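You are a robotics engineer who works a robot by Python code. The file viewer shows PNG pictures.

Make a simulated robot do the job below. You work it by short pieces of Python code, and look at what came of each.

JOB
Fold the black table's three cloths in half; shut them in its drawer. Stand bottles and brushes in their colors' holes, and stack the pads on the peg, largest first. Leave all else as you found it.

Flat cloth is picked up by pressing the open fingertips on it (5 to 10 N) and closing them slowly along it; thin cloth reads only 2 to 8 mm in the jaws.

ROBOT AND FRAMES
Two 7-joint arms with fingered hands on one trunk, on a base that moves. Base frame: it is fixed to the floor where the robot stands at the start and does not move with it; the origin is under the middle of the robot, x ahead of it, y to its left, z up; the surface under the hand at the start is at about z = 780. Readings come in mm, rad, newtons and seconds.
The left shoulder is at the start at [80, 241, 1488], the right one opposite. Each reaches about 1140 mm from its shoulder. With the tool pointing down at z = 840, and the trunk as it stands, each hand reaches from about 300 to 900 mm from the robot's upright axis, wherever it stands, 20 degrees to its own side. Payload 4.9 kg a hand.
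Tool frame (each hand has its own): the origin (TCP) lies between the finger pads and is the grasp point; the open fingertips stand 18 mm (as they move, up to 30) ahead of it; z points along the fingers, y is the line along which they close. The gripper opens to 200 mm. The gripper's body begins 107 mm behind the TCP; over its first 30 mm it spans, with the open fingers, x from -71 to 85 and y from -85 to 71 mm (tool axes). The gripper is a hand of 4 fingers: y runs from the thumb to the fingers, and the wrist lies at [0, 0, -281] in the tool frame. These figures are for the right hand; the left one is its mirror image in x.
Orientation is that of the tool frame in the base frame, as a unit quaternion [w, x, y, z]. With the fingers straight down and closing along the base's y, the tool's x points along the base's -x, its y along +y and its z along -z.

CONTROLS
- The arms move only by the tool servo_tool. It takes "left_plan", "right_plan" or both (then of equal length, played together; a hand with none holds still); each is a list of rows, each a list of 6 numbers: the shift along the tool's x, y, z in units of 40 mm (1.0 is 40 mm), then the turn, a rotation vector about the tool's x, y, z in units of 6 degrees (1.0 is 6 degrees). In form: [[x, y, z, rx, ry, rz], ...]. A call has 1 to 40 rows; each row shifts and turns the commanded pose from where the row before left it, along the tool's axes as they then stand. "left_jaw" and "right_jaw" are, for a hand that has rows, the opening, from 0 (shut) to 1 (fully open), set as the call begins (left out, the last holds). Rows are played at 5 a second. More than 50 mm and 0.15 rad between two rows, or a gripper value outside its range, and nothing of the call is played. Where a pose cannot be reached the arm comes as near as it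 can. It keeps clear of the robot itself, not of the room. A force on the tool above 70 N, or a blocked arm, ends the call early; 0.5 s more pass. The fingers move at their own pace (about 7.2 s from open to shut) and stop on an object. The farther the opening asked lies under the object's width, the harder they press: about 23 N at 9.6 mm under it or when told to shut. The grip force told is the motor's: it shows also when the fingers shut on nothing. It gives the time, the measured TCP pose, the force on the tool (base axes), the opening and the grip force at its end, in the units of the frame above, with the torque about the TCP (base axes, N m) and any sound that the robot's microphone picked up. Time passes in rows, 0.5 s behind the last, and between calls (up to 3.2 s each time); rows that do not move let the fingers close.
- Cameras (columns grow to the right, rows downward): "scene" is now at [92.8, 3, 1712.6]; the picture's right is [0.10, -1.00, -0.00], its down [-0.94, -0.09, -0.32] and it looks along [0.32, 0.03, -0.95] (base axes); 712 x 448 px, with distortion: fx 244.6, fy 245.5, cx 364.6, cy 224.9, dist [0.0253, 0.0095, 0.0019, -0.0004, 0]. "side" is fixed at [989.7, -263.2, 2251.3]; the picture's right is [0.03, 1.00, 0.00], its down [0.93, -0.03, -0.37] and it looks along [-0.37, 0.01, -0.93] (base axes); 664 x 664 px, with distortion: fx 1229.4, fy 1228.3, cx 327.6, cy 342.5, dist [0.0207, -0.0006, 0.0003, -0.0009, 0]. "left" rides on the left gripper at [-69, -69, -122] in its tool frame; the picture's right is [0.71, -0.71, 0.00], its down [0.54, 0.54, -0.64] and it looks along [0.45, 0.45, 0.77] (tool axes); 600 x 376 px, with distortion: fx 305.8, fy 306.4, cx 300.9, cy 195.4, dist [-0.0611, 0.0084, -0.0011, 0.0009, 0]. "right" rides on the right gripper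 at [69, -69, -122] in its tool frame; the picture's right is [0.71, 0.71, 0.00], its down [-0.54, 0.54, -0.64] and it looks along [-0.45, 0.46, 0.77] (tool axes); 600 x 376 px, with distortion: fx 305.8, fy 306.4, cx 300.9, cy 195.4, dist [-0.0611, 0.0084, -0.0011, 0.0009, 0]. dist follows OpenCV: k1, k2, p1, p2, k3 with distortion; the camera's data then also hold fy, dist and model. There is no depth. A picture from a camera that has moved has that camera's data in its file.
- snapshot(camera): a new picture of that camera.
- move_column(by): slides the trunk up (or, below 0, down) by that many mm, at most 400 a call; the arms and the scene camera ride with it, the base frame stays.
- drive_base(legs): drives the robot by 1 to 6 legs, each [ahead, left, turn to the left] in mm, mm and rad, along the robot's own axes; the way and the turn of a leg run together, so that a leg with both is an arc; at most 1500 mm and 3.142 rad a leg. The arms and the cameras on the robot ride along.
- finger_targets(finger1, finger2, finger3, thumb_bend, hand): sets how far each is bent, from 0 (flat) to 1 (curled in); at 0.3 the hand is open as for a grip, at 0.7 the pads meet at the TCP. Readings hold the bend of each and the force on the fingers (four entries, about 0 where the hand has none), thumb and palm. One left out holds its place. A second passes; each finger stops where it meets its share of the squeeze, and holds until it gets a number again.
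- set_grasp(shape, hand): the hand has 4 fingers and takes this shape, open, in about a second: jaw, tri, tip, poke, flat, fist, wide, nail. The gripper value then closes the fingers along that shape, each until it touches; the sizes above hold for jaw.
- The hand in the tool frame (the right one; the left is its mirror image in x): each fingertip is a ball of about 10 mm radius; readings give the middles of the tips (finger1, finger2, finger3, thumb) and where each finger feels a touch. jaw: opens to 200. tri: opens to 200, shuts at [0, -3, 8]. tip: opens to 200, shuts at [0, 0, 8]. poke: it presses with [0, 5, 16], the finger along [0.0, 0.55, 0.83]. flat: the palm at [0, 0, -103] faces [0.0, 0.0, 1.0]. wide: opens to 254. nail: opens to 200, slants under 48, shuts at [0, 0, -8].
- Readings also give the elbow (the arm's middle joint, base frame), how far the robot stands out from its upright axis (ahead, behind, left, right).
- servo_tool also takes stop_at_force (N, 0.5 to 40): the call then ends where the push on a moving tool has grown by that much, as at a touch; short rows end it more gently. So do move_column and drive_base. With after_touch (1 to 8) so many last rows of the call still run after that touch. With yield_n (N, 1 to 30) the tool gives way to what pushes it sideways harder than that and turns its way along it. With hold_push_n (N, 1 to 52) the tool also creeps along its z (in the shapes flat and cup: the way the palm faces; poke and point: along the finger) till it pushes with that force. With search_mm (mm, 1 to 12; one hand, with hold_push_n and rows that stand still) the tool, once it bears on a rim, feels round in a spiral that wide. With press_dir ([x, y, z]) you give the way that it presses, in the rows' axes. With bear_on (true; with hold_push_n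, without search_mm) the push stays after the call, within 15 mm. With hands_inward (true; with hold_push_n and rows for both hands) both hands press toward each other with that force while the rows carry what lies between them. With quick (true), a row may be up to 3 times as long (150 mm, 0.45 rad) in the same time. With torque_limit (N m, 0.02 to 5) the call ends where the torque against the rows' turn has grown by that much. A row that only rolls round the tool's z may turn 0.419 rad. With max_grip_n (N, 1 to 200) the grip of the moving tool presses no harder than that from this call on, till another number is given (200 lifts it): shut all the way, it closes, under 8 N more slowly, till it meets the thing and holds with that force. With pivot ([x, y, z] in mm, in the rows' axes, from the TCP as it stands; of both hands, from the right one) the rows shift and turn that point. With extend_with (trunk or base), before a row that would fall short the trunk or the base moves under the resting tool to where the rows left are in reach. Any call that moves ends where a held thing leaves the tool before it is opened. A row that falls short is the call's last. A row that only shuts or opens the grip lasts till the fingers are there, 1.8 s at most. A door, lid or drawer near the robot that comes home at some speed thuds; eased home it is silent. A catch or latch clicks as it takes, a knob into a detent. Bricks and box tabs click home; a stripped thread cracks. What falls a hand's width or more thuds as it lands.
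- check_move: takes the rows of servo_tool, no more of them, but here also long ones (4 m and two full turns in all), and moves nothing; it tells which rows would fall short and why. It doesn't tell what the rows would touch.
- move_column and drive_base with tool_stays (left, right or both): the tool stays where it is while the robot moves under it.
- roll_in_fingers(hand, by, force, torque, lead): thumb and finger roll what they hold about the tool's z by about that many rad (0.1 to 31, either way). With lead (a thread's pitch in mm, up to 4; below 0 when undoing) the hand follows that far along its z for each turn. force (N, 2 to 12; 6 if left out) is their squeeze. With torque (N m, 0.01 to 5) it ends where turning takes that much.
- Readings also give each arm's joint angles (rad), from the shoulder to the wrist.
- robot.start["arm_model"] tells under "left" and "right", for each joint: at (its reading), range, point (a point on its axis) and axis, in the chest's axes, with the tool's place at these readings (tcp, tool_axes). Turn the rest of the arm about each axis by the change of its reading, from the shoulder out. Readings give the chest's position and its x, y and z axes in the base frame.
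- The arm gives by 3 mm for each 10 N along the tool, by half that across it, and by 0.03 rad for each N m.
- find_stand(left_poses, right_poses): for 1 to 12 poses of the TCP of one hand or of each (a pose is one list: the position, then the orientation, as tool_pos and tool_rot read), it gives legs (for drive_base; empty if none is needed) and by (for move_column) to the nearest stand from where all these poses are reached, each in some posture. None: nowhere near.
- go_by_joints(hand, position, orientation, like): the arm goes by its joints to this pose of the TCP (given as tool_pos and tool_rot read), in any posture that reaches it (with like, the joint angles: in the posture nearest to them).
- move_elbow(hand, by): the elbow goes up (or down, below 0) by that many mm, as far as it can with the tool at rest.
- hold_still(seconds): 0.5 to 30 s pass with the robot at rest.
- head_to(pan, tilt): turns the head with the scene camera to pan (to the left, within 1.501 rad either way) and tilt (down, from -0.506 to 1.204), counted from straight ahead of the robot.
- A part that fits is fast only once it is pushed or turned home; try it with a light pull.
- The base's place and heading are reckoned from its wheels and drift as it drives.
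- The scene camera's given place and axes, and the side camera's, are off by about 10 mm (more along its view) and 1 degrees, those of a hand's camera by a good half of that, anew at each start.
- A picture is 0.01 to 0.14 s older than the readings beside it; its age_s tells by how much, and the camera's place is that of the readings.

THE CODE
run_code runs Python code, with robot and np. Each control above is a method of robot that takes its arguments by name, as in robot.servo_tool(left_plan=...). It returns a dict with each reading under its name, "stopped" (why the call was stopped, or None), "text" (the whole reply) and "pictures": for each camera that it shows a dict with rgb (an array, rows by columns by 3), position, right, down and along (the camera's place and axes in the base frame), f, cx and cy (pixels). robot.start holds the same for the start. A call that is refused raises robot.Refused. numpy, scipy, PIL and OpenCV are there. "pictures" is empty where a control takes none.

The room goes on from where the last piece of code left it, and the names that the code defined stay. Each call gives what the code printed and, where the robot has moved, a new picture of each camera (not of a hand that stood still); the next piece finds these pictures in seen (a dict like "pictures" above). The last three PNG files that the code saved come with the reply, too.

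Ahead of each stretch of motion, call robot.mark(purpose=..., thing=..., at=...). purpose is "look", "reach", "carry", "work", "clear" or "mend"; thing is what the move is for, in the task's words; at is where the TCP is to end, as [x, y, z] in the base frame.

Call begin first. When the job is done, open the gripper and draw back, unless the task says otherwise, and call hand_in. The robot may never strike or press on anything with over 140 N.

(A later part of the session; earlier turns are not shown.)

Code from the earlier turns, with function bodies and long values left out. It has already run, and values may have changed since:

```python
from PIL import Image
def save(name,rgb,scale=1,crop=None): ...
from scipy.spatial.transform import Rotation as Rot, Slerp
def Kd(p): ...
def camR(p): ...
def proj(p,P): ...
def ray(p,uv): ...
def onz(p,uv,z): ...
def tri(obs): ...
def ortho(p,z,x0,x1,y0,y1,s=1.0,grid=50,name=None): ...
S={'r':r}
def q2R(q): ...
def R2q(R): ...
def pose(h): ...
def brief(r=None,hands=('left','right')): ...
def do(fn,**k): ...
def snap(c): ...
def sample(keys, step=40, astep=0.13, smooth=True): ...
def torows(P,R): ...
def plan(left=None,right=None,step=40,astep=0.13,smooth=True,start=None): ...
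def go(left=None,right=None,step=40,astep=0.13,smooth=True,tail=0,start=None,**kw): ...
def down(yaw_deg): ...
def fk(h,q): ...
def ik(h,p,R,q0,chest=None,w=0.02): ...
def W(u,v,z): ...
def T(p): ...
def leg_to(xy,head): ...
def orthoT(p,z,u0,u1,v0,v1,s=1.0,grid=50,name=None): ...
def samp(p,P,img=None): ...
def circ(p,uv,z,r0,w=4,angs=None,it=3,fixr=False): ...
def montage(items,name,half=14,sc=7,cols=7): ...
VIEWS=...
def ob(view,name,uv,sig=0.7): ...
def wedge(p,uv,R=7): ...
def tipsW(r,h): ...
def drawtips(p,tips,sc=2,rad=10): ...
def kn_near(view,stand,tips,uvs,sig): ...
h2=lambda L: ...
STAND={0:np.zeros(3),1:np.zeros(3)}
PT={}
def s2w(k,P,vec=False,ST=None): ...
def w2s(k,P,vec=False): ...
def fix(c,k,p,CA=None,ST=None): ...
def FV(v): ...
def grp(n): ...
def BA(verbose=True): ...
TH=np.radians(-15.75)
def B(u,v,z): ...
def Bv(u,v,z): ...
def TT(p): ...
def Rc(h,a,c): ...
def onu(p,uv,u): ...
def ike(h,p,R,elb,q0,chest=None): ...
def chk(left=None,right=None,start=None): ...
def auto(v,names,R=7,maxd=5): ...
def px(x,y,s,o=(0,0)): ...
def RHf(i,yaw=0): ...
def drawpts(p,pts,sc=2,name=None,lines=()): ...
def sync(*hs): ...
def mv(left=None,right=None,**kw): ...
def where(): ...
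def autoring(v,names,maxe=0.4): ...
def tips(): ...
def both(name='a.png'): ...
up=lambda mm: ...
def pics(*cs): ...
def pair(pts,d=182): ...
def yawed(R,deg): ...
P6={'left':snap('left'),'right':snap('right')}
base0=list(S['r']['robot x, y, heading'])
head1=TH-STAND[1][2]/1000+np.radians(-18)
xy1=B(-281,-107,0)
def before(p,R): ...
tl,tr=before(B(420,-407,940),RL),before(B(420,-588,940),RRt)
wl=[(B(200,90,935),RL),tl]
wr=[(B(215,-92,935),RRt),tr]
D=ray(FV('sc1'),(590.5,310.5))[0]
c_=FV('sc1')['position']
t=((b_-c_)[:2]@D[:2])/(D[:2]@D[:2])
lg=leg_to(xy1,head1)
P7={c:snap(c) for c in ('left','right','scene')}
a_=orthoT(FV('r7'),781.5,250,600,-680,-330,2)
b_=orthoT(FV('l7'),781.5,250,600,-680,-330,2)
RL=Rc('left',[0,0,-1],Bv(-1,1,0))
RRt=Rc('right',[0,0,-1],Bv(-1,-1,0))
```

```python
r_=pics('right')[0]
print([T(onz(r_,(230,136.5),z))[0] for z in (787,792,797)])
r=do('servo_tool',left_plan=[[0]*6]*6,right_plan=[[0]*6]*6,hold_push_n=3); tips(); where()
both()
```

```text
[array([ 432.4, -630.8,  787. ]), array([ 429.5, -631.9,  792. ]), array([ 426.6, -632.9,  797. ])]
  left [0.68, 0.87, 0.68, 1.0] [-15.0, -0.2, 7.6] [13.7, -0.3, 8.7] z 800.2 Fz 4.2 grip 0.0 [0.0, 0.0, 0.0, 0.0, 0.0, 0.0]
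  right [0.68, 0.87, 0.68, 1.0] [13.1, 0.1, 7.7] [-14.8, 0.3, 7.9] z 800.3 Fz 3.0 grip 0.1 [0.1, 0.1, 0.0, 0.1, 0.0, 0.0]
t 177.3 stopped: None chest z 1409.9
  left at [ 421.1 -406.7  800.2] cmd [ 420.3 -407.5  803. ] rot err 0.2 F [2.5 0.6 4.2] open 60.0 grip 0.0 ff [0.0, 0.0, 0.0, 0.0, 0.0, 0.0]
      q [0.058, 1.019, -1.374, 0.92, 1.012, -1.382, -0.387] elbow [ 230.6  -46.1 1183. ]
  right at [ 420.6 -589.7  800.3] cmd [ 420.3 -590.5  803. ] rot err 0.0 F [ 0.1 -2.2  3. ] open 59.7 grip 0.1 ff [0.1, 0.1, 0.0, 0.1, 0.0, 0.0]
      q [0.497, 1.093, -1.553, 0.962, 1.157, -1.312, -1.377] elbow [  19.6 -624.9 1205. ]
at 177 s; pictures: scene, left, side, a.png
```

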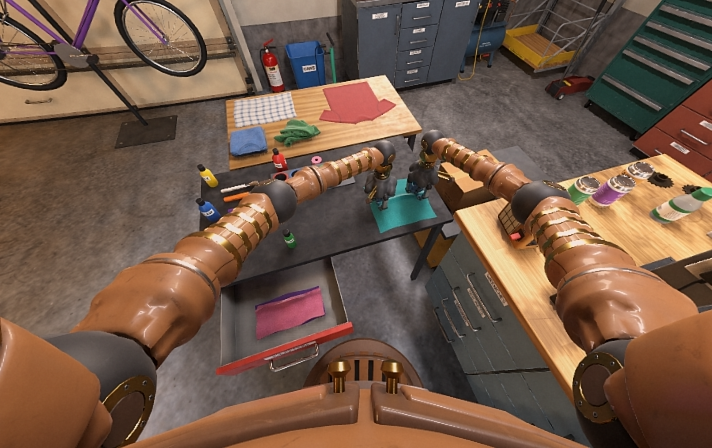

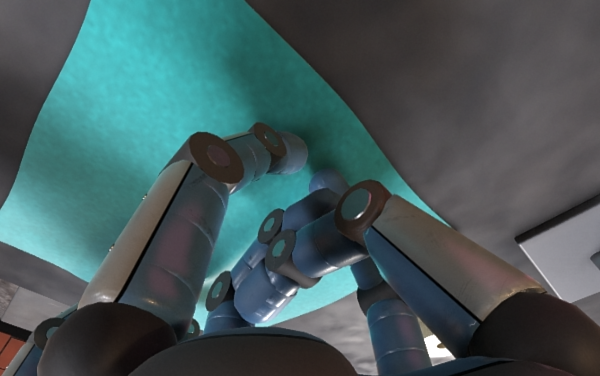

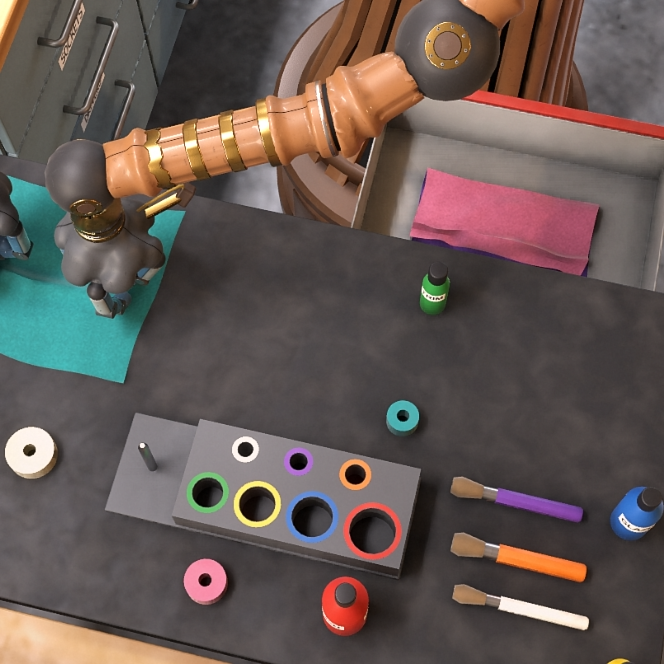

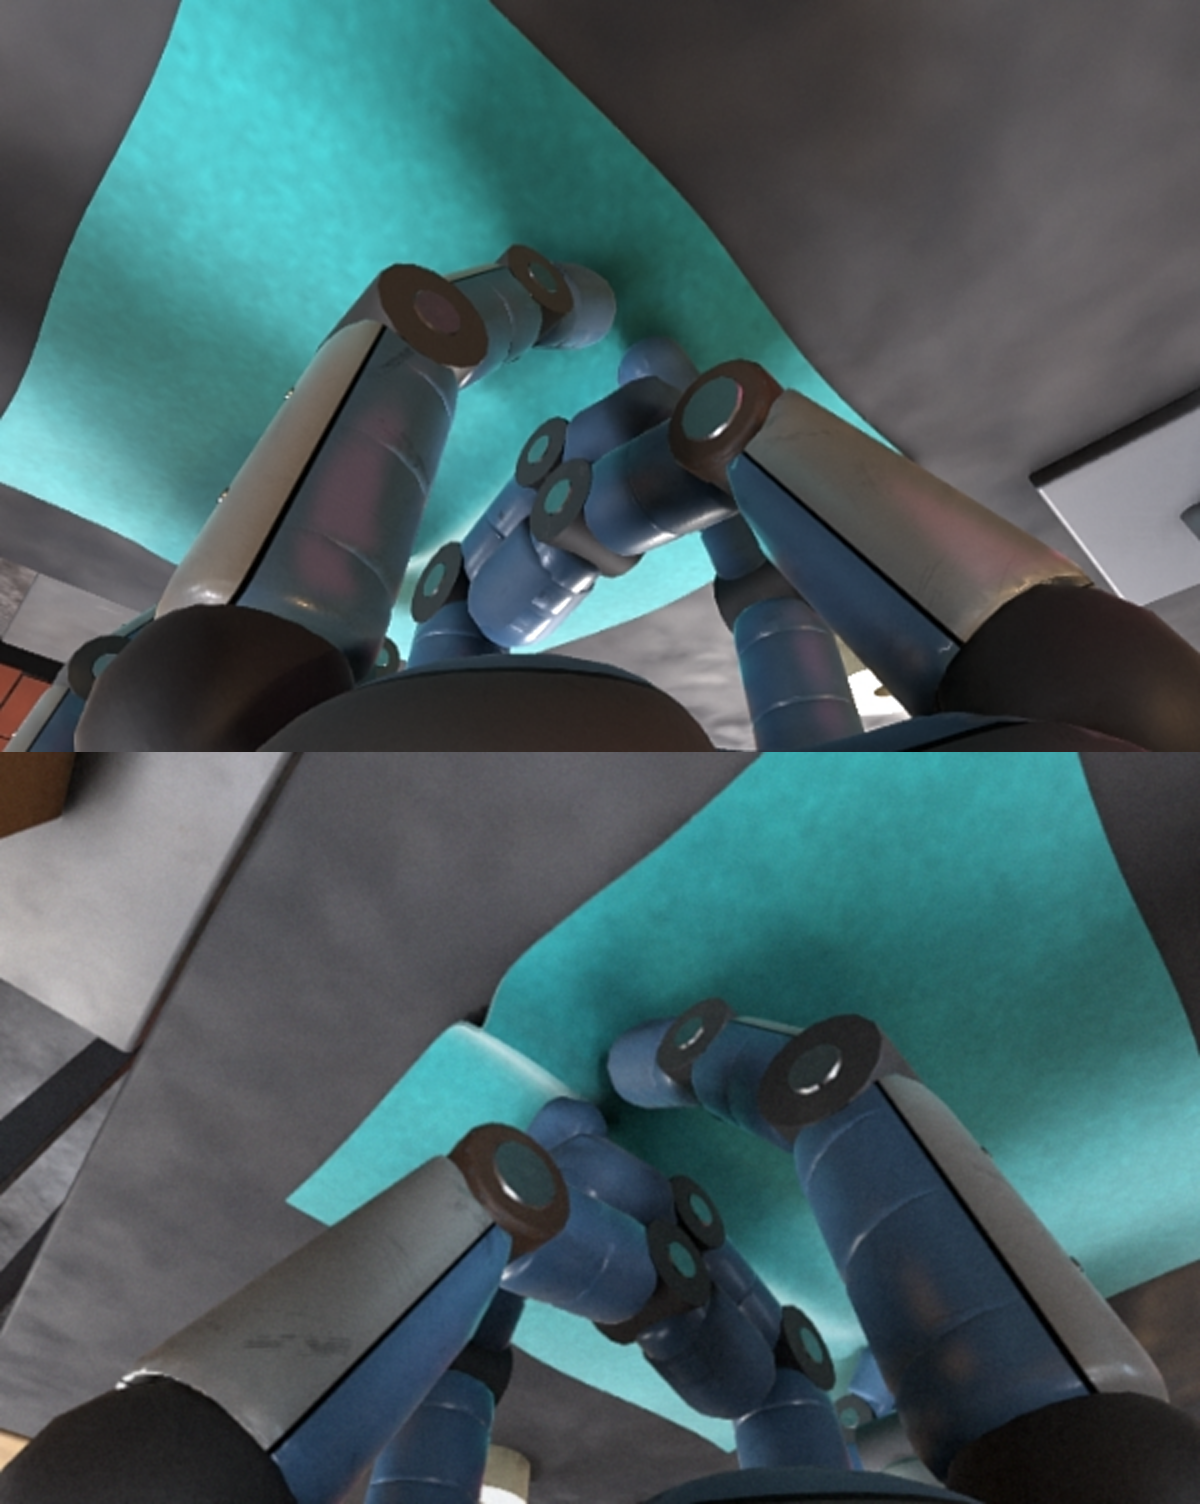

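```python
robot.mark(purpose="mend",thing="teal cloth",at=B(420,-407,800).tolist())
do('servo_tool',left_plan=[up(2.2)]*2,right_plan=[up(2.2)]*2)
do('finger_targets',hand='left',finger1=0.595,finger3=0.595)
do('finger_targets',hand='right',finger1=0.595,finger3=0.595); tips(); sync()
both()
sd_,l_,r_,sc_=pics('side','left','right','scene')
a_=orthoT(r_,783,250,600,-680,-330,2); b_=orthoT(l_,783,250,600,-680,-330,2);c_=orthoT(sc_,782,250,600,-680,-330,2); d_=orthoT(sd_,782,250,600,-680,-330,2)
Image.fromarray(np.vstack([np.hstack([b_,a_]),np.hstack([d_,c_])])).save('b.png')
```

```text
left [0.59, 0.87, 0.59, 1.0] [-37.3, 0.2, 7.8] [36.6, 0.0, 7.9] z 802.7 Fz -1.4 grip 0.2 [0.0, 0.0, 0.1, 0.0, 0.1, 0.0]
  right [0.61, 0.86, 0.61, 1.0] [32.9, 0.0, 8.0] [-33.7, 0.1, 8.0] z 804.2 Fz -0.6 grip 0.1 [0.0, 0.0, 0.0, 0.0, 0.1, 0.0]
at 181 s; pictures: scene, right, left, side, a.png, b.png
```

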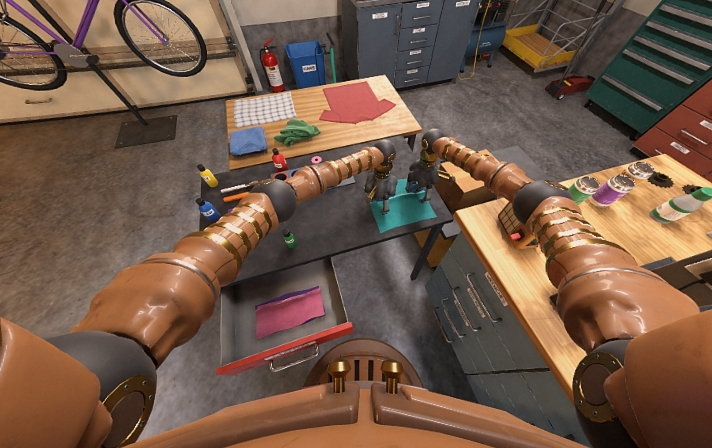

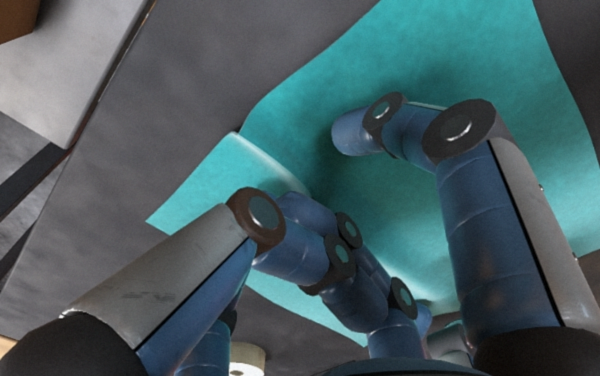

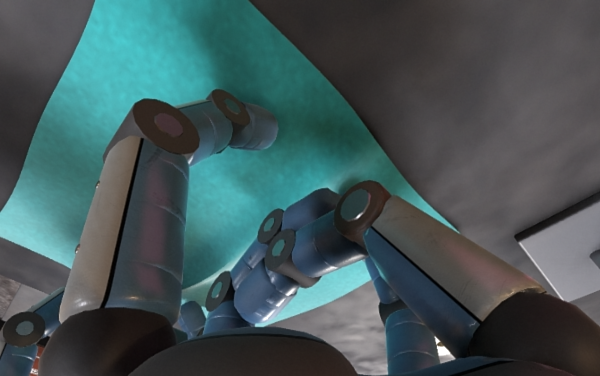

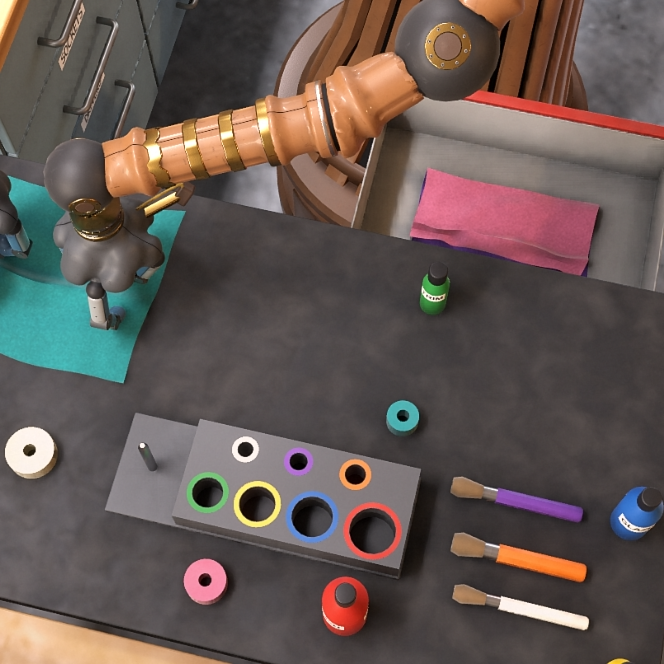

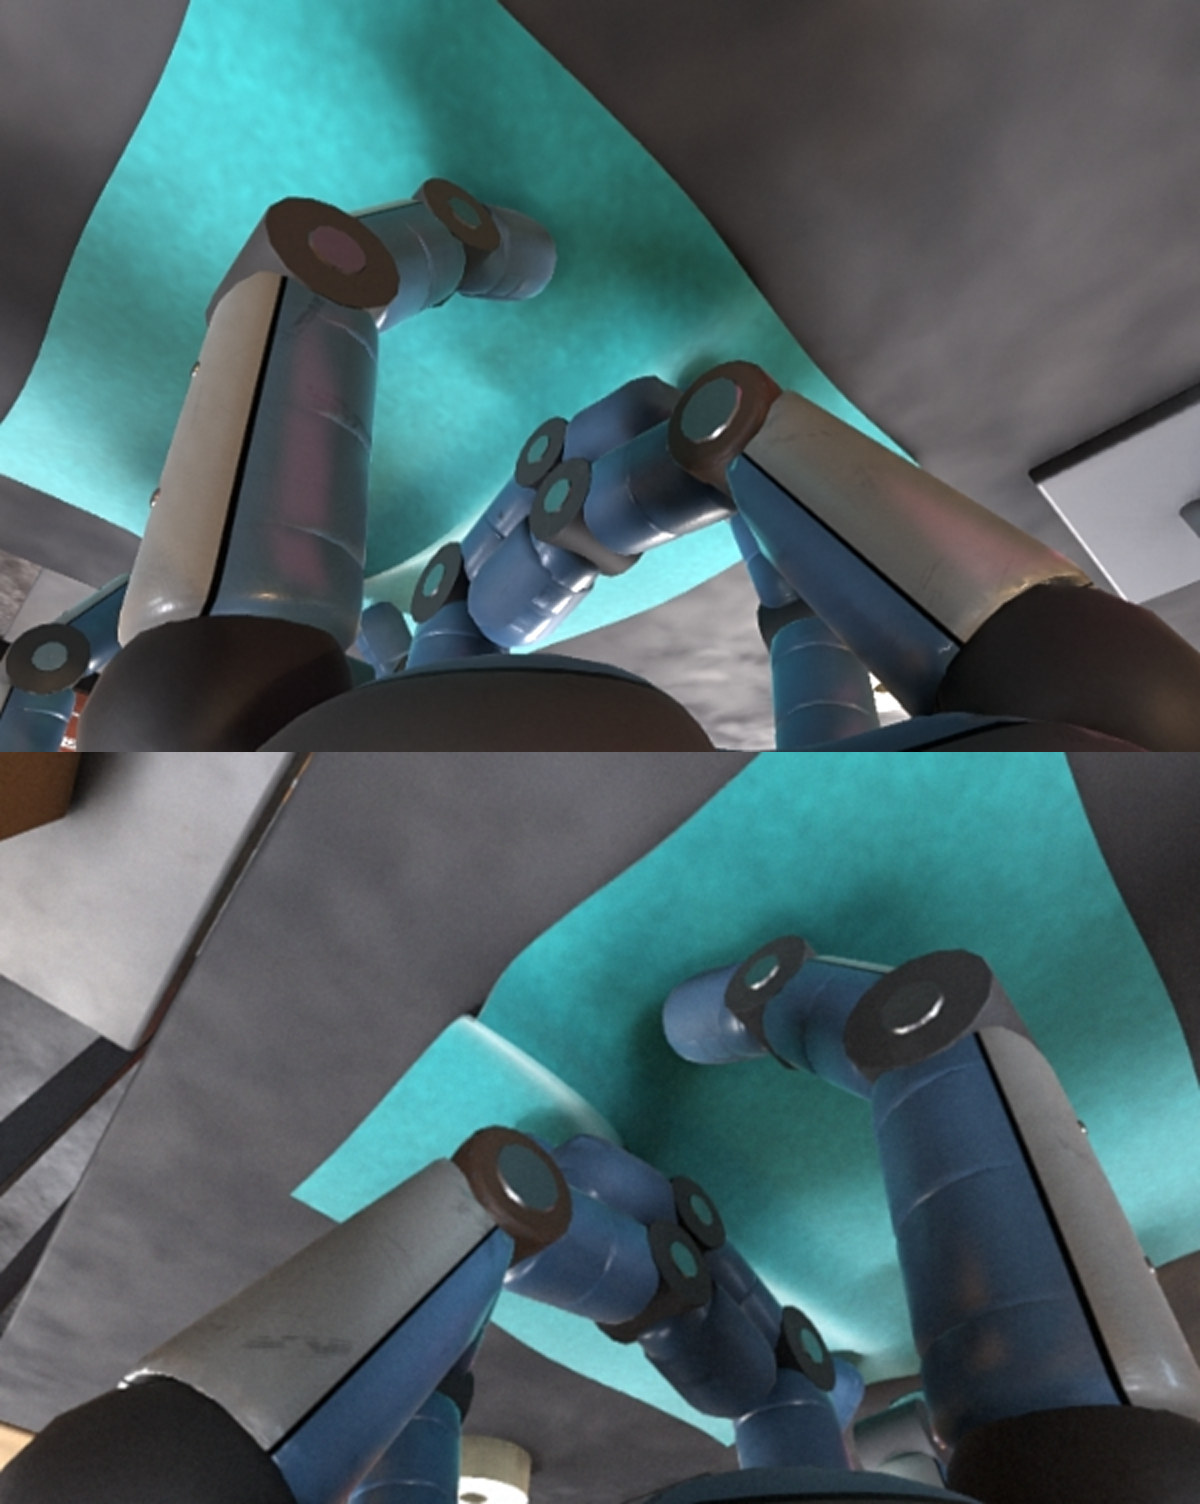

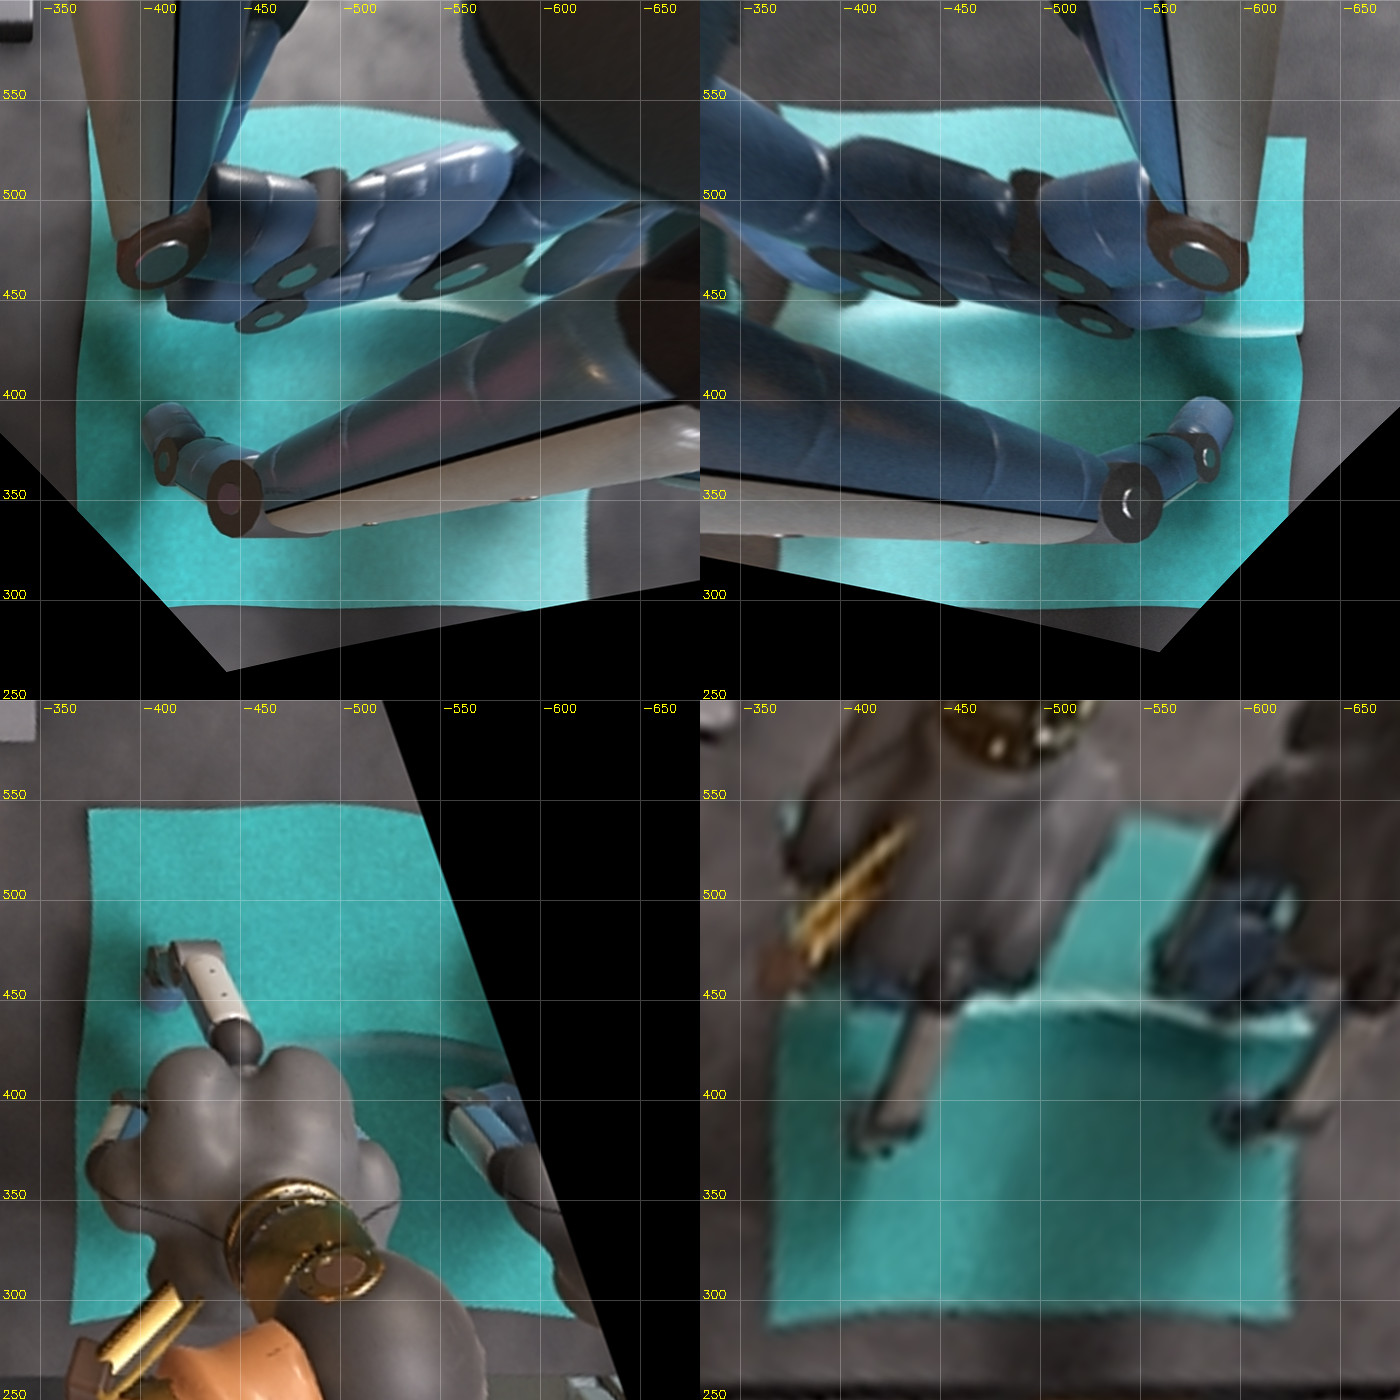

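```python
robot.mark(purpose="work",thing="teal cloth",at=B(424,-407,800).tolist())
mv(left=[(B(424,-407.5,802.5),RL),(B(424,-407.5,799.4),RL)],right=[(B(424,-590.5,803.5),RRt),(B(424,-590.5,799.4),RRt)],step=2.5,tail=1); tips()
do('finger_targets',hand='right',finger1=0.70); tips()
do('finger_targets',hand='left',finger1=0.68); tips()
def tealview():
    both()
    sd_,l_,r_,sc_=pics('side','left','right','scene')
    a_=orthoT(r_,783,250,600,-680,-330,2); b_=orthoT(l_,783,250,600,-680,-330,2);c_=orthoT(sc_,782,250,600,-680,-330,2); d_=orthoT(sd_,782,250,600,-680,-330,2)
    Image.fromarray(np.vstack([np.hstack([b_,a_]),np.hstack([d_,c_])])).save('b.png')
tealview()
```

```text
left [0.59, 0.87, 0.59, 1.0] [-37.3, 0.2, 7.8] [36.6, 0.0, 7.9] z 800.5 Fz 0.9 grip 0.0 [0.0, 0.0, 0.0, 0.0, 0.1, 0.0]
  right [0.59, 0.86, 0.59, 1.0] [37.3, -0.3, 7.6] [-36.9, -0.9, 8.0] z 800.1 Fz 1.6 grip 0.1 [0.0, 0.0, 0.1, 0.0, 0.1, 0.0]
  left [0.59, 0.87, 0.59, 1.0] [-37.3, 0.2, 7.8] [37.3, 0.7, 8.4] z 800.7 Fz 0.3 grip 0.1 [0.1, 0.0, 0.1, 0.0, 0.0, 0.0]
  right [0.62, 0.87, 0.59, 1.0] [26.3, -0.1, 12.5] [-36.9, -0.9, 8.0] z 802.9 Fz 6.2 grip 4.5 [7.8, 0.1, 0.0, 0.0, 0.1, 0.0]
  left [0.61, 0.86, 0.59, 1.0] [-28.6, -0.2, 13.0] [37.3, 0.7, 8.4] z 804.4 Fz 9.0 grip 4.8 [10.0, 0.0, 0.0, 0.1, 0.1, 0.1]
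  right [0.62, 0.86, 0.59, 1.0] [25.2, 0.5, 13.6] [-36.9, -0.9, 8.0] z 805.1 Fz 11.5 grip 6.0 [12.1, 0.1, 0.1, 0.0, 0.0, 0.0]
at 185 s; pictures: scene, side, a.png, b.png
```

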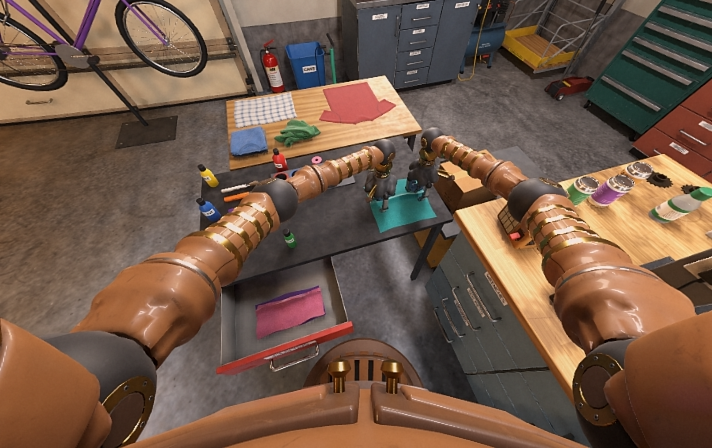

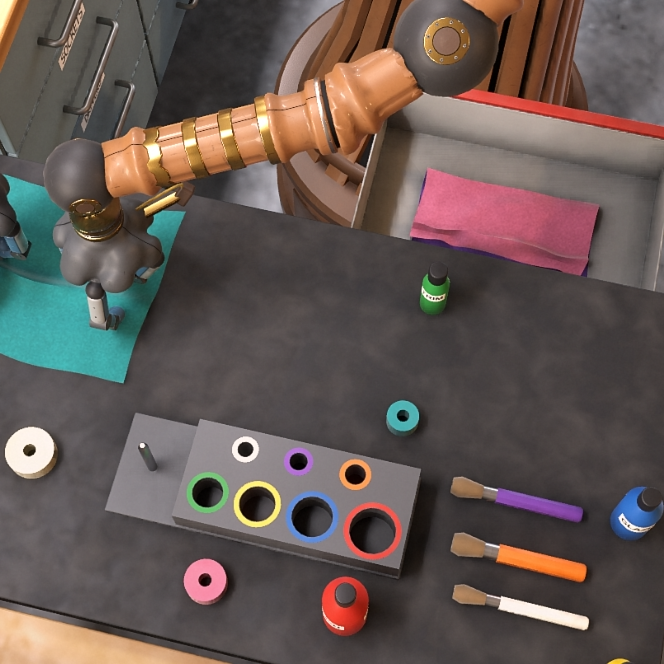

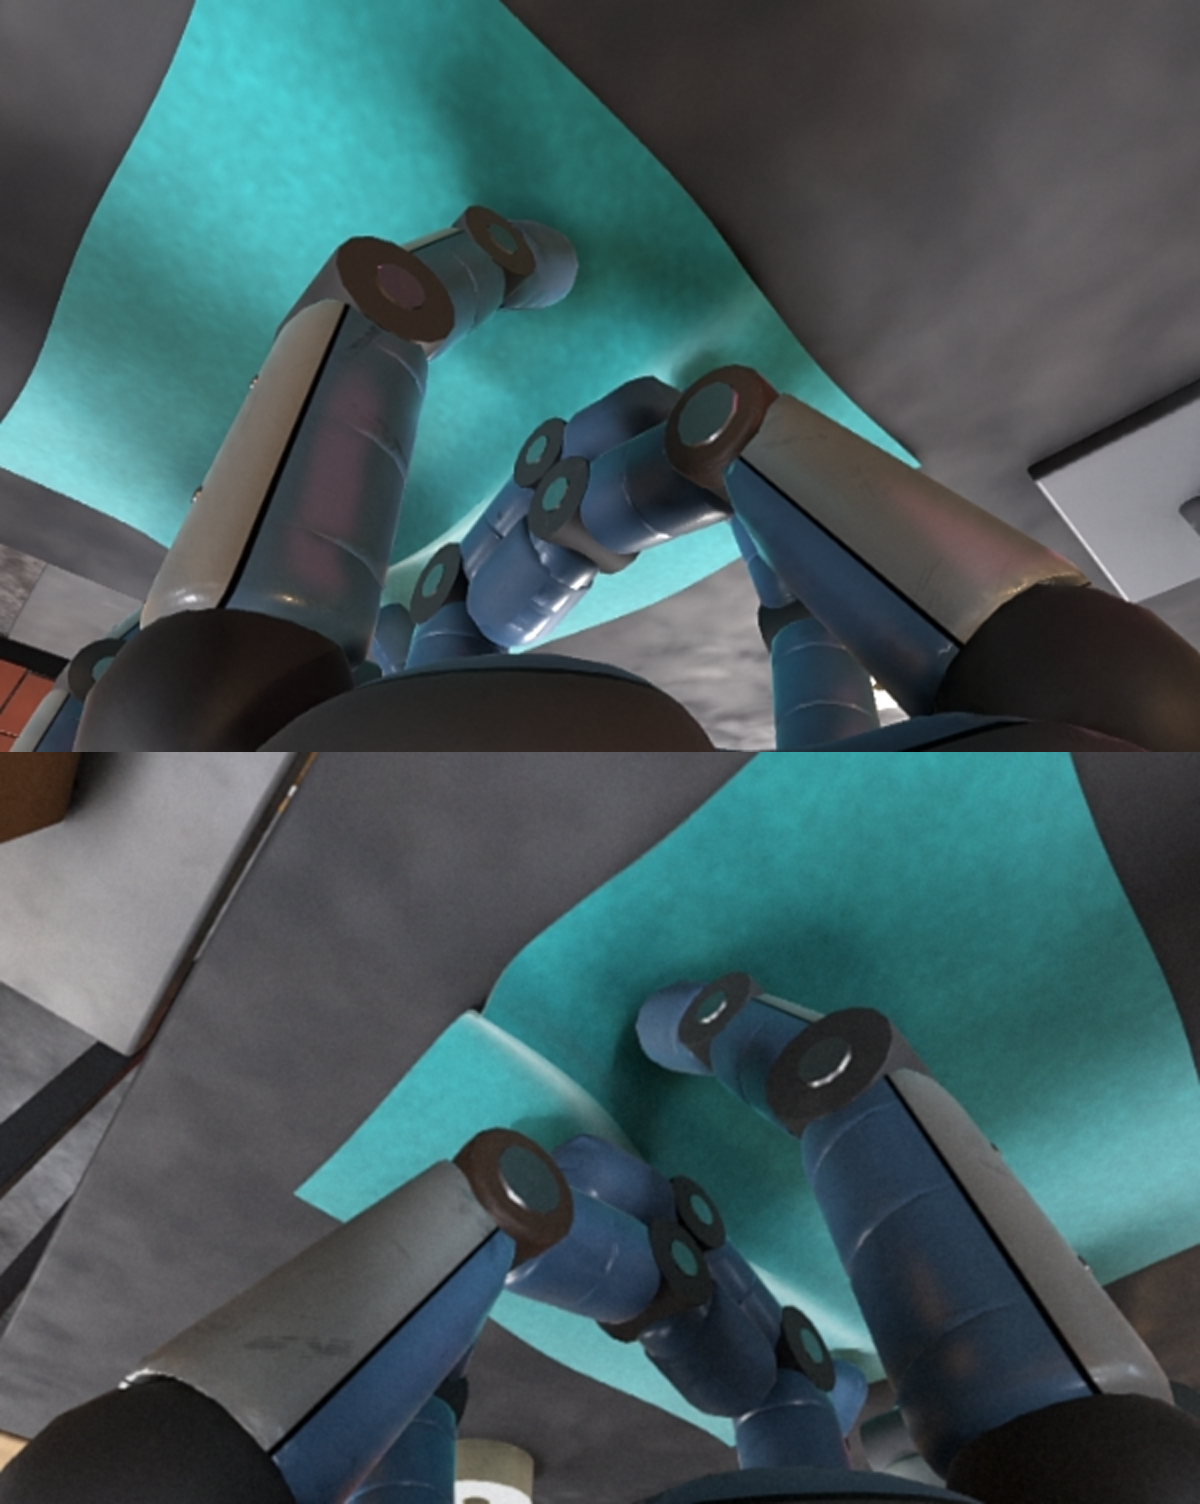

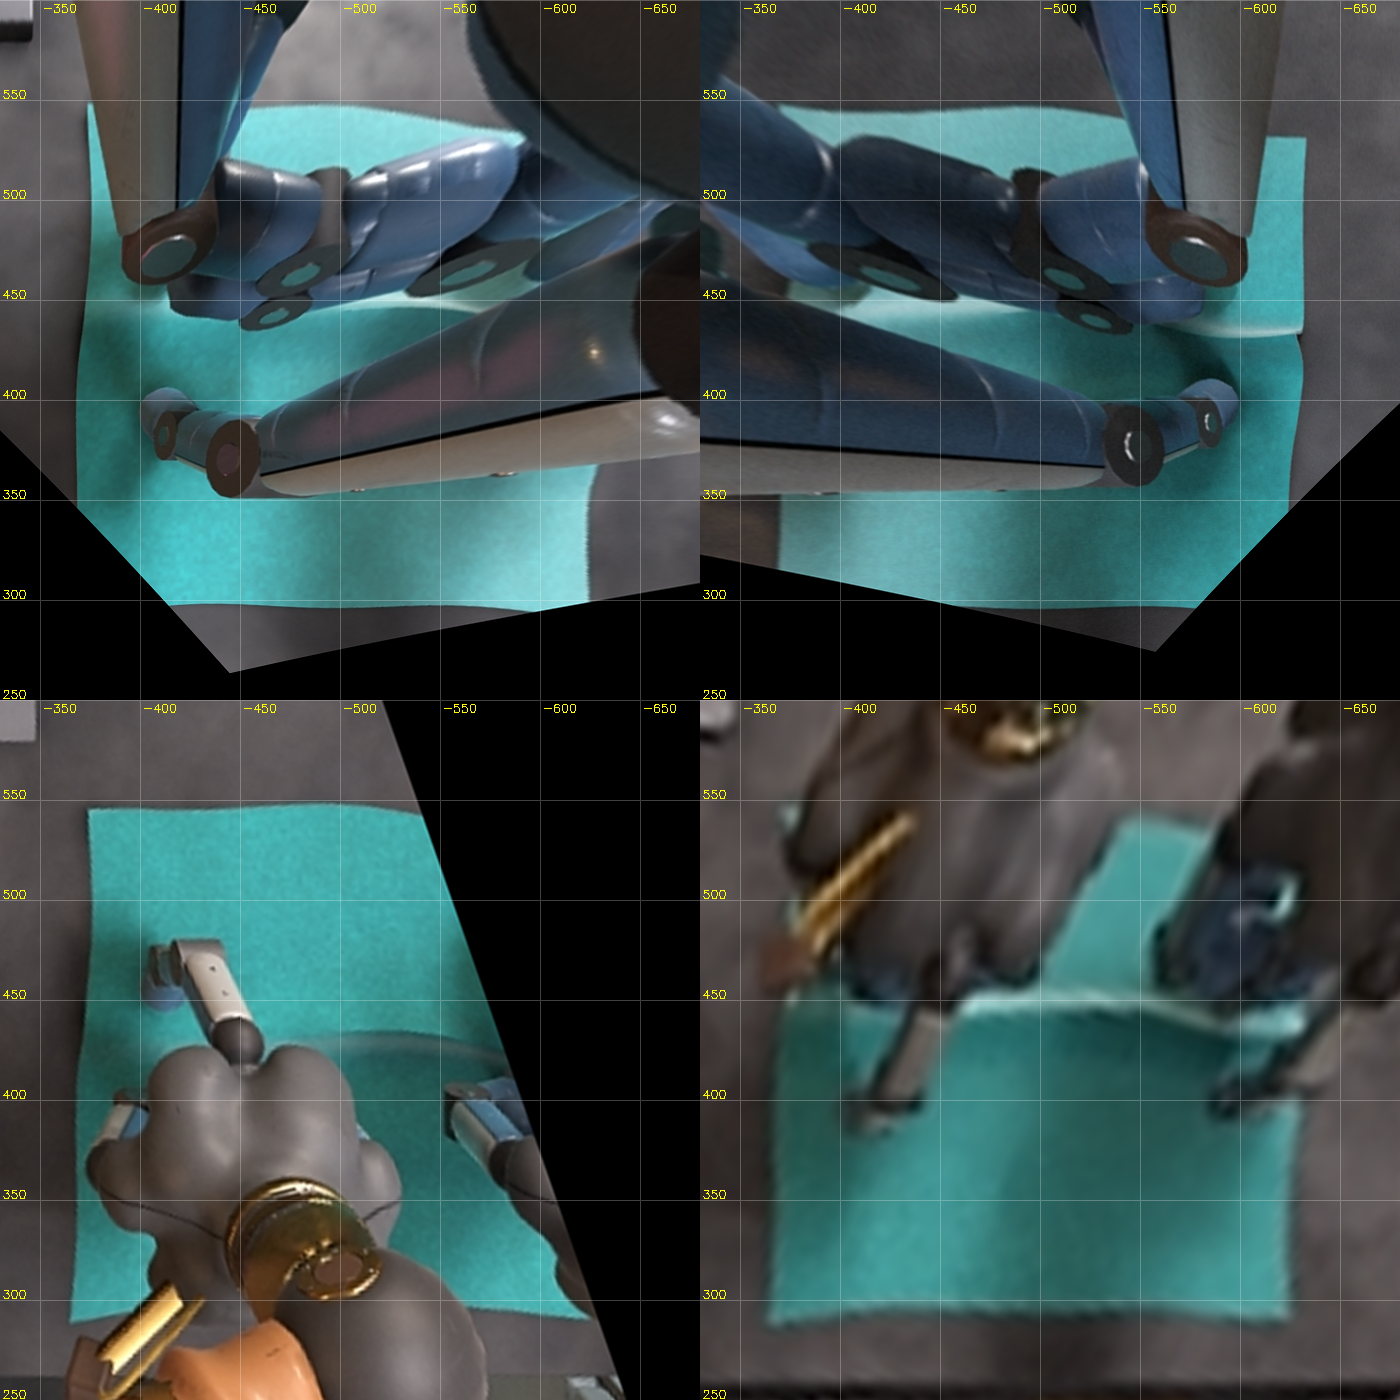

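```python
mv(left=[(B(413,-407.5,799.2),RL)],right=[(B(413,-590.5,799.2),RRt)],step=4); tips()
do('finger_targets',hand='left',finger3=0.685); tips()
do('finger_targets',hand='right',finger3=0.685); tips()
tealview()
```

```text
left [0.64, 0.87, 0.59, 1.0] [-20.5, -0.4, 11.9] [37.3, 0.7, 8.4] z 803.5 Fz 6.8 grip 3.3 [6.9, 0.0, 0.0, 0.1, 0.0, 0.0]
  right [0.66, 0.87, 0.59, 1.0] [16.5, -0.6, 11.3] [-36.9, -0.9, 8.0] z 802.7 Fz 9.1 grip 3.9 [7.9, 0.0, 0.1, 0.1, 0.0, 0.1]
  left [0.65, 0.86, 0.66, 1.0] [-19.6, 0.7, 13.1] [18.3, -0.4, 8.9] z 803.8 Fz 8.5 grip 3.8 [7.8, 0.0, 0.0, 0.1, 0.0, 0.0]
  right [0.66, 0.86, 0.59, 1.0] [13.9, -1.5, 12.2] [-36.9, -0.9, 8.0] z 803.3 Fz 11.3 grip 4.7 [10.0, 0.0, 0.0, 0.0, 0.0, 0.0]
  left [0.7, 0.87, 0.68, 1.0] [-8.4, 5.9, 9.9] [15.6, -0.1, 8.4] z 801.6 Fz 2.3 grip 0.4 [0.4, 0.0, 0.1, 0.0, 0.1, 0.0]
  right [0.66, 0.87, 0.67, 1.0] [14.3, -1.1, 12.2] [-17.7, 0.2, 9.1] z 803.4 Fz 12.0 grip 5.3 [10.7, 0.0, 0.0, 0.0, 0.0, 0.0]
at 189 s; pictures: scene, right, left, side, a.png, b.png
```

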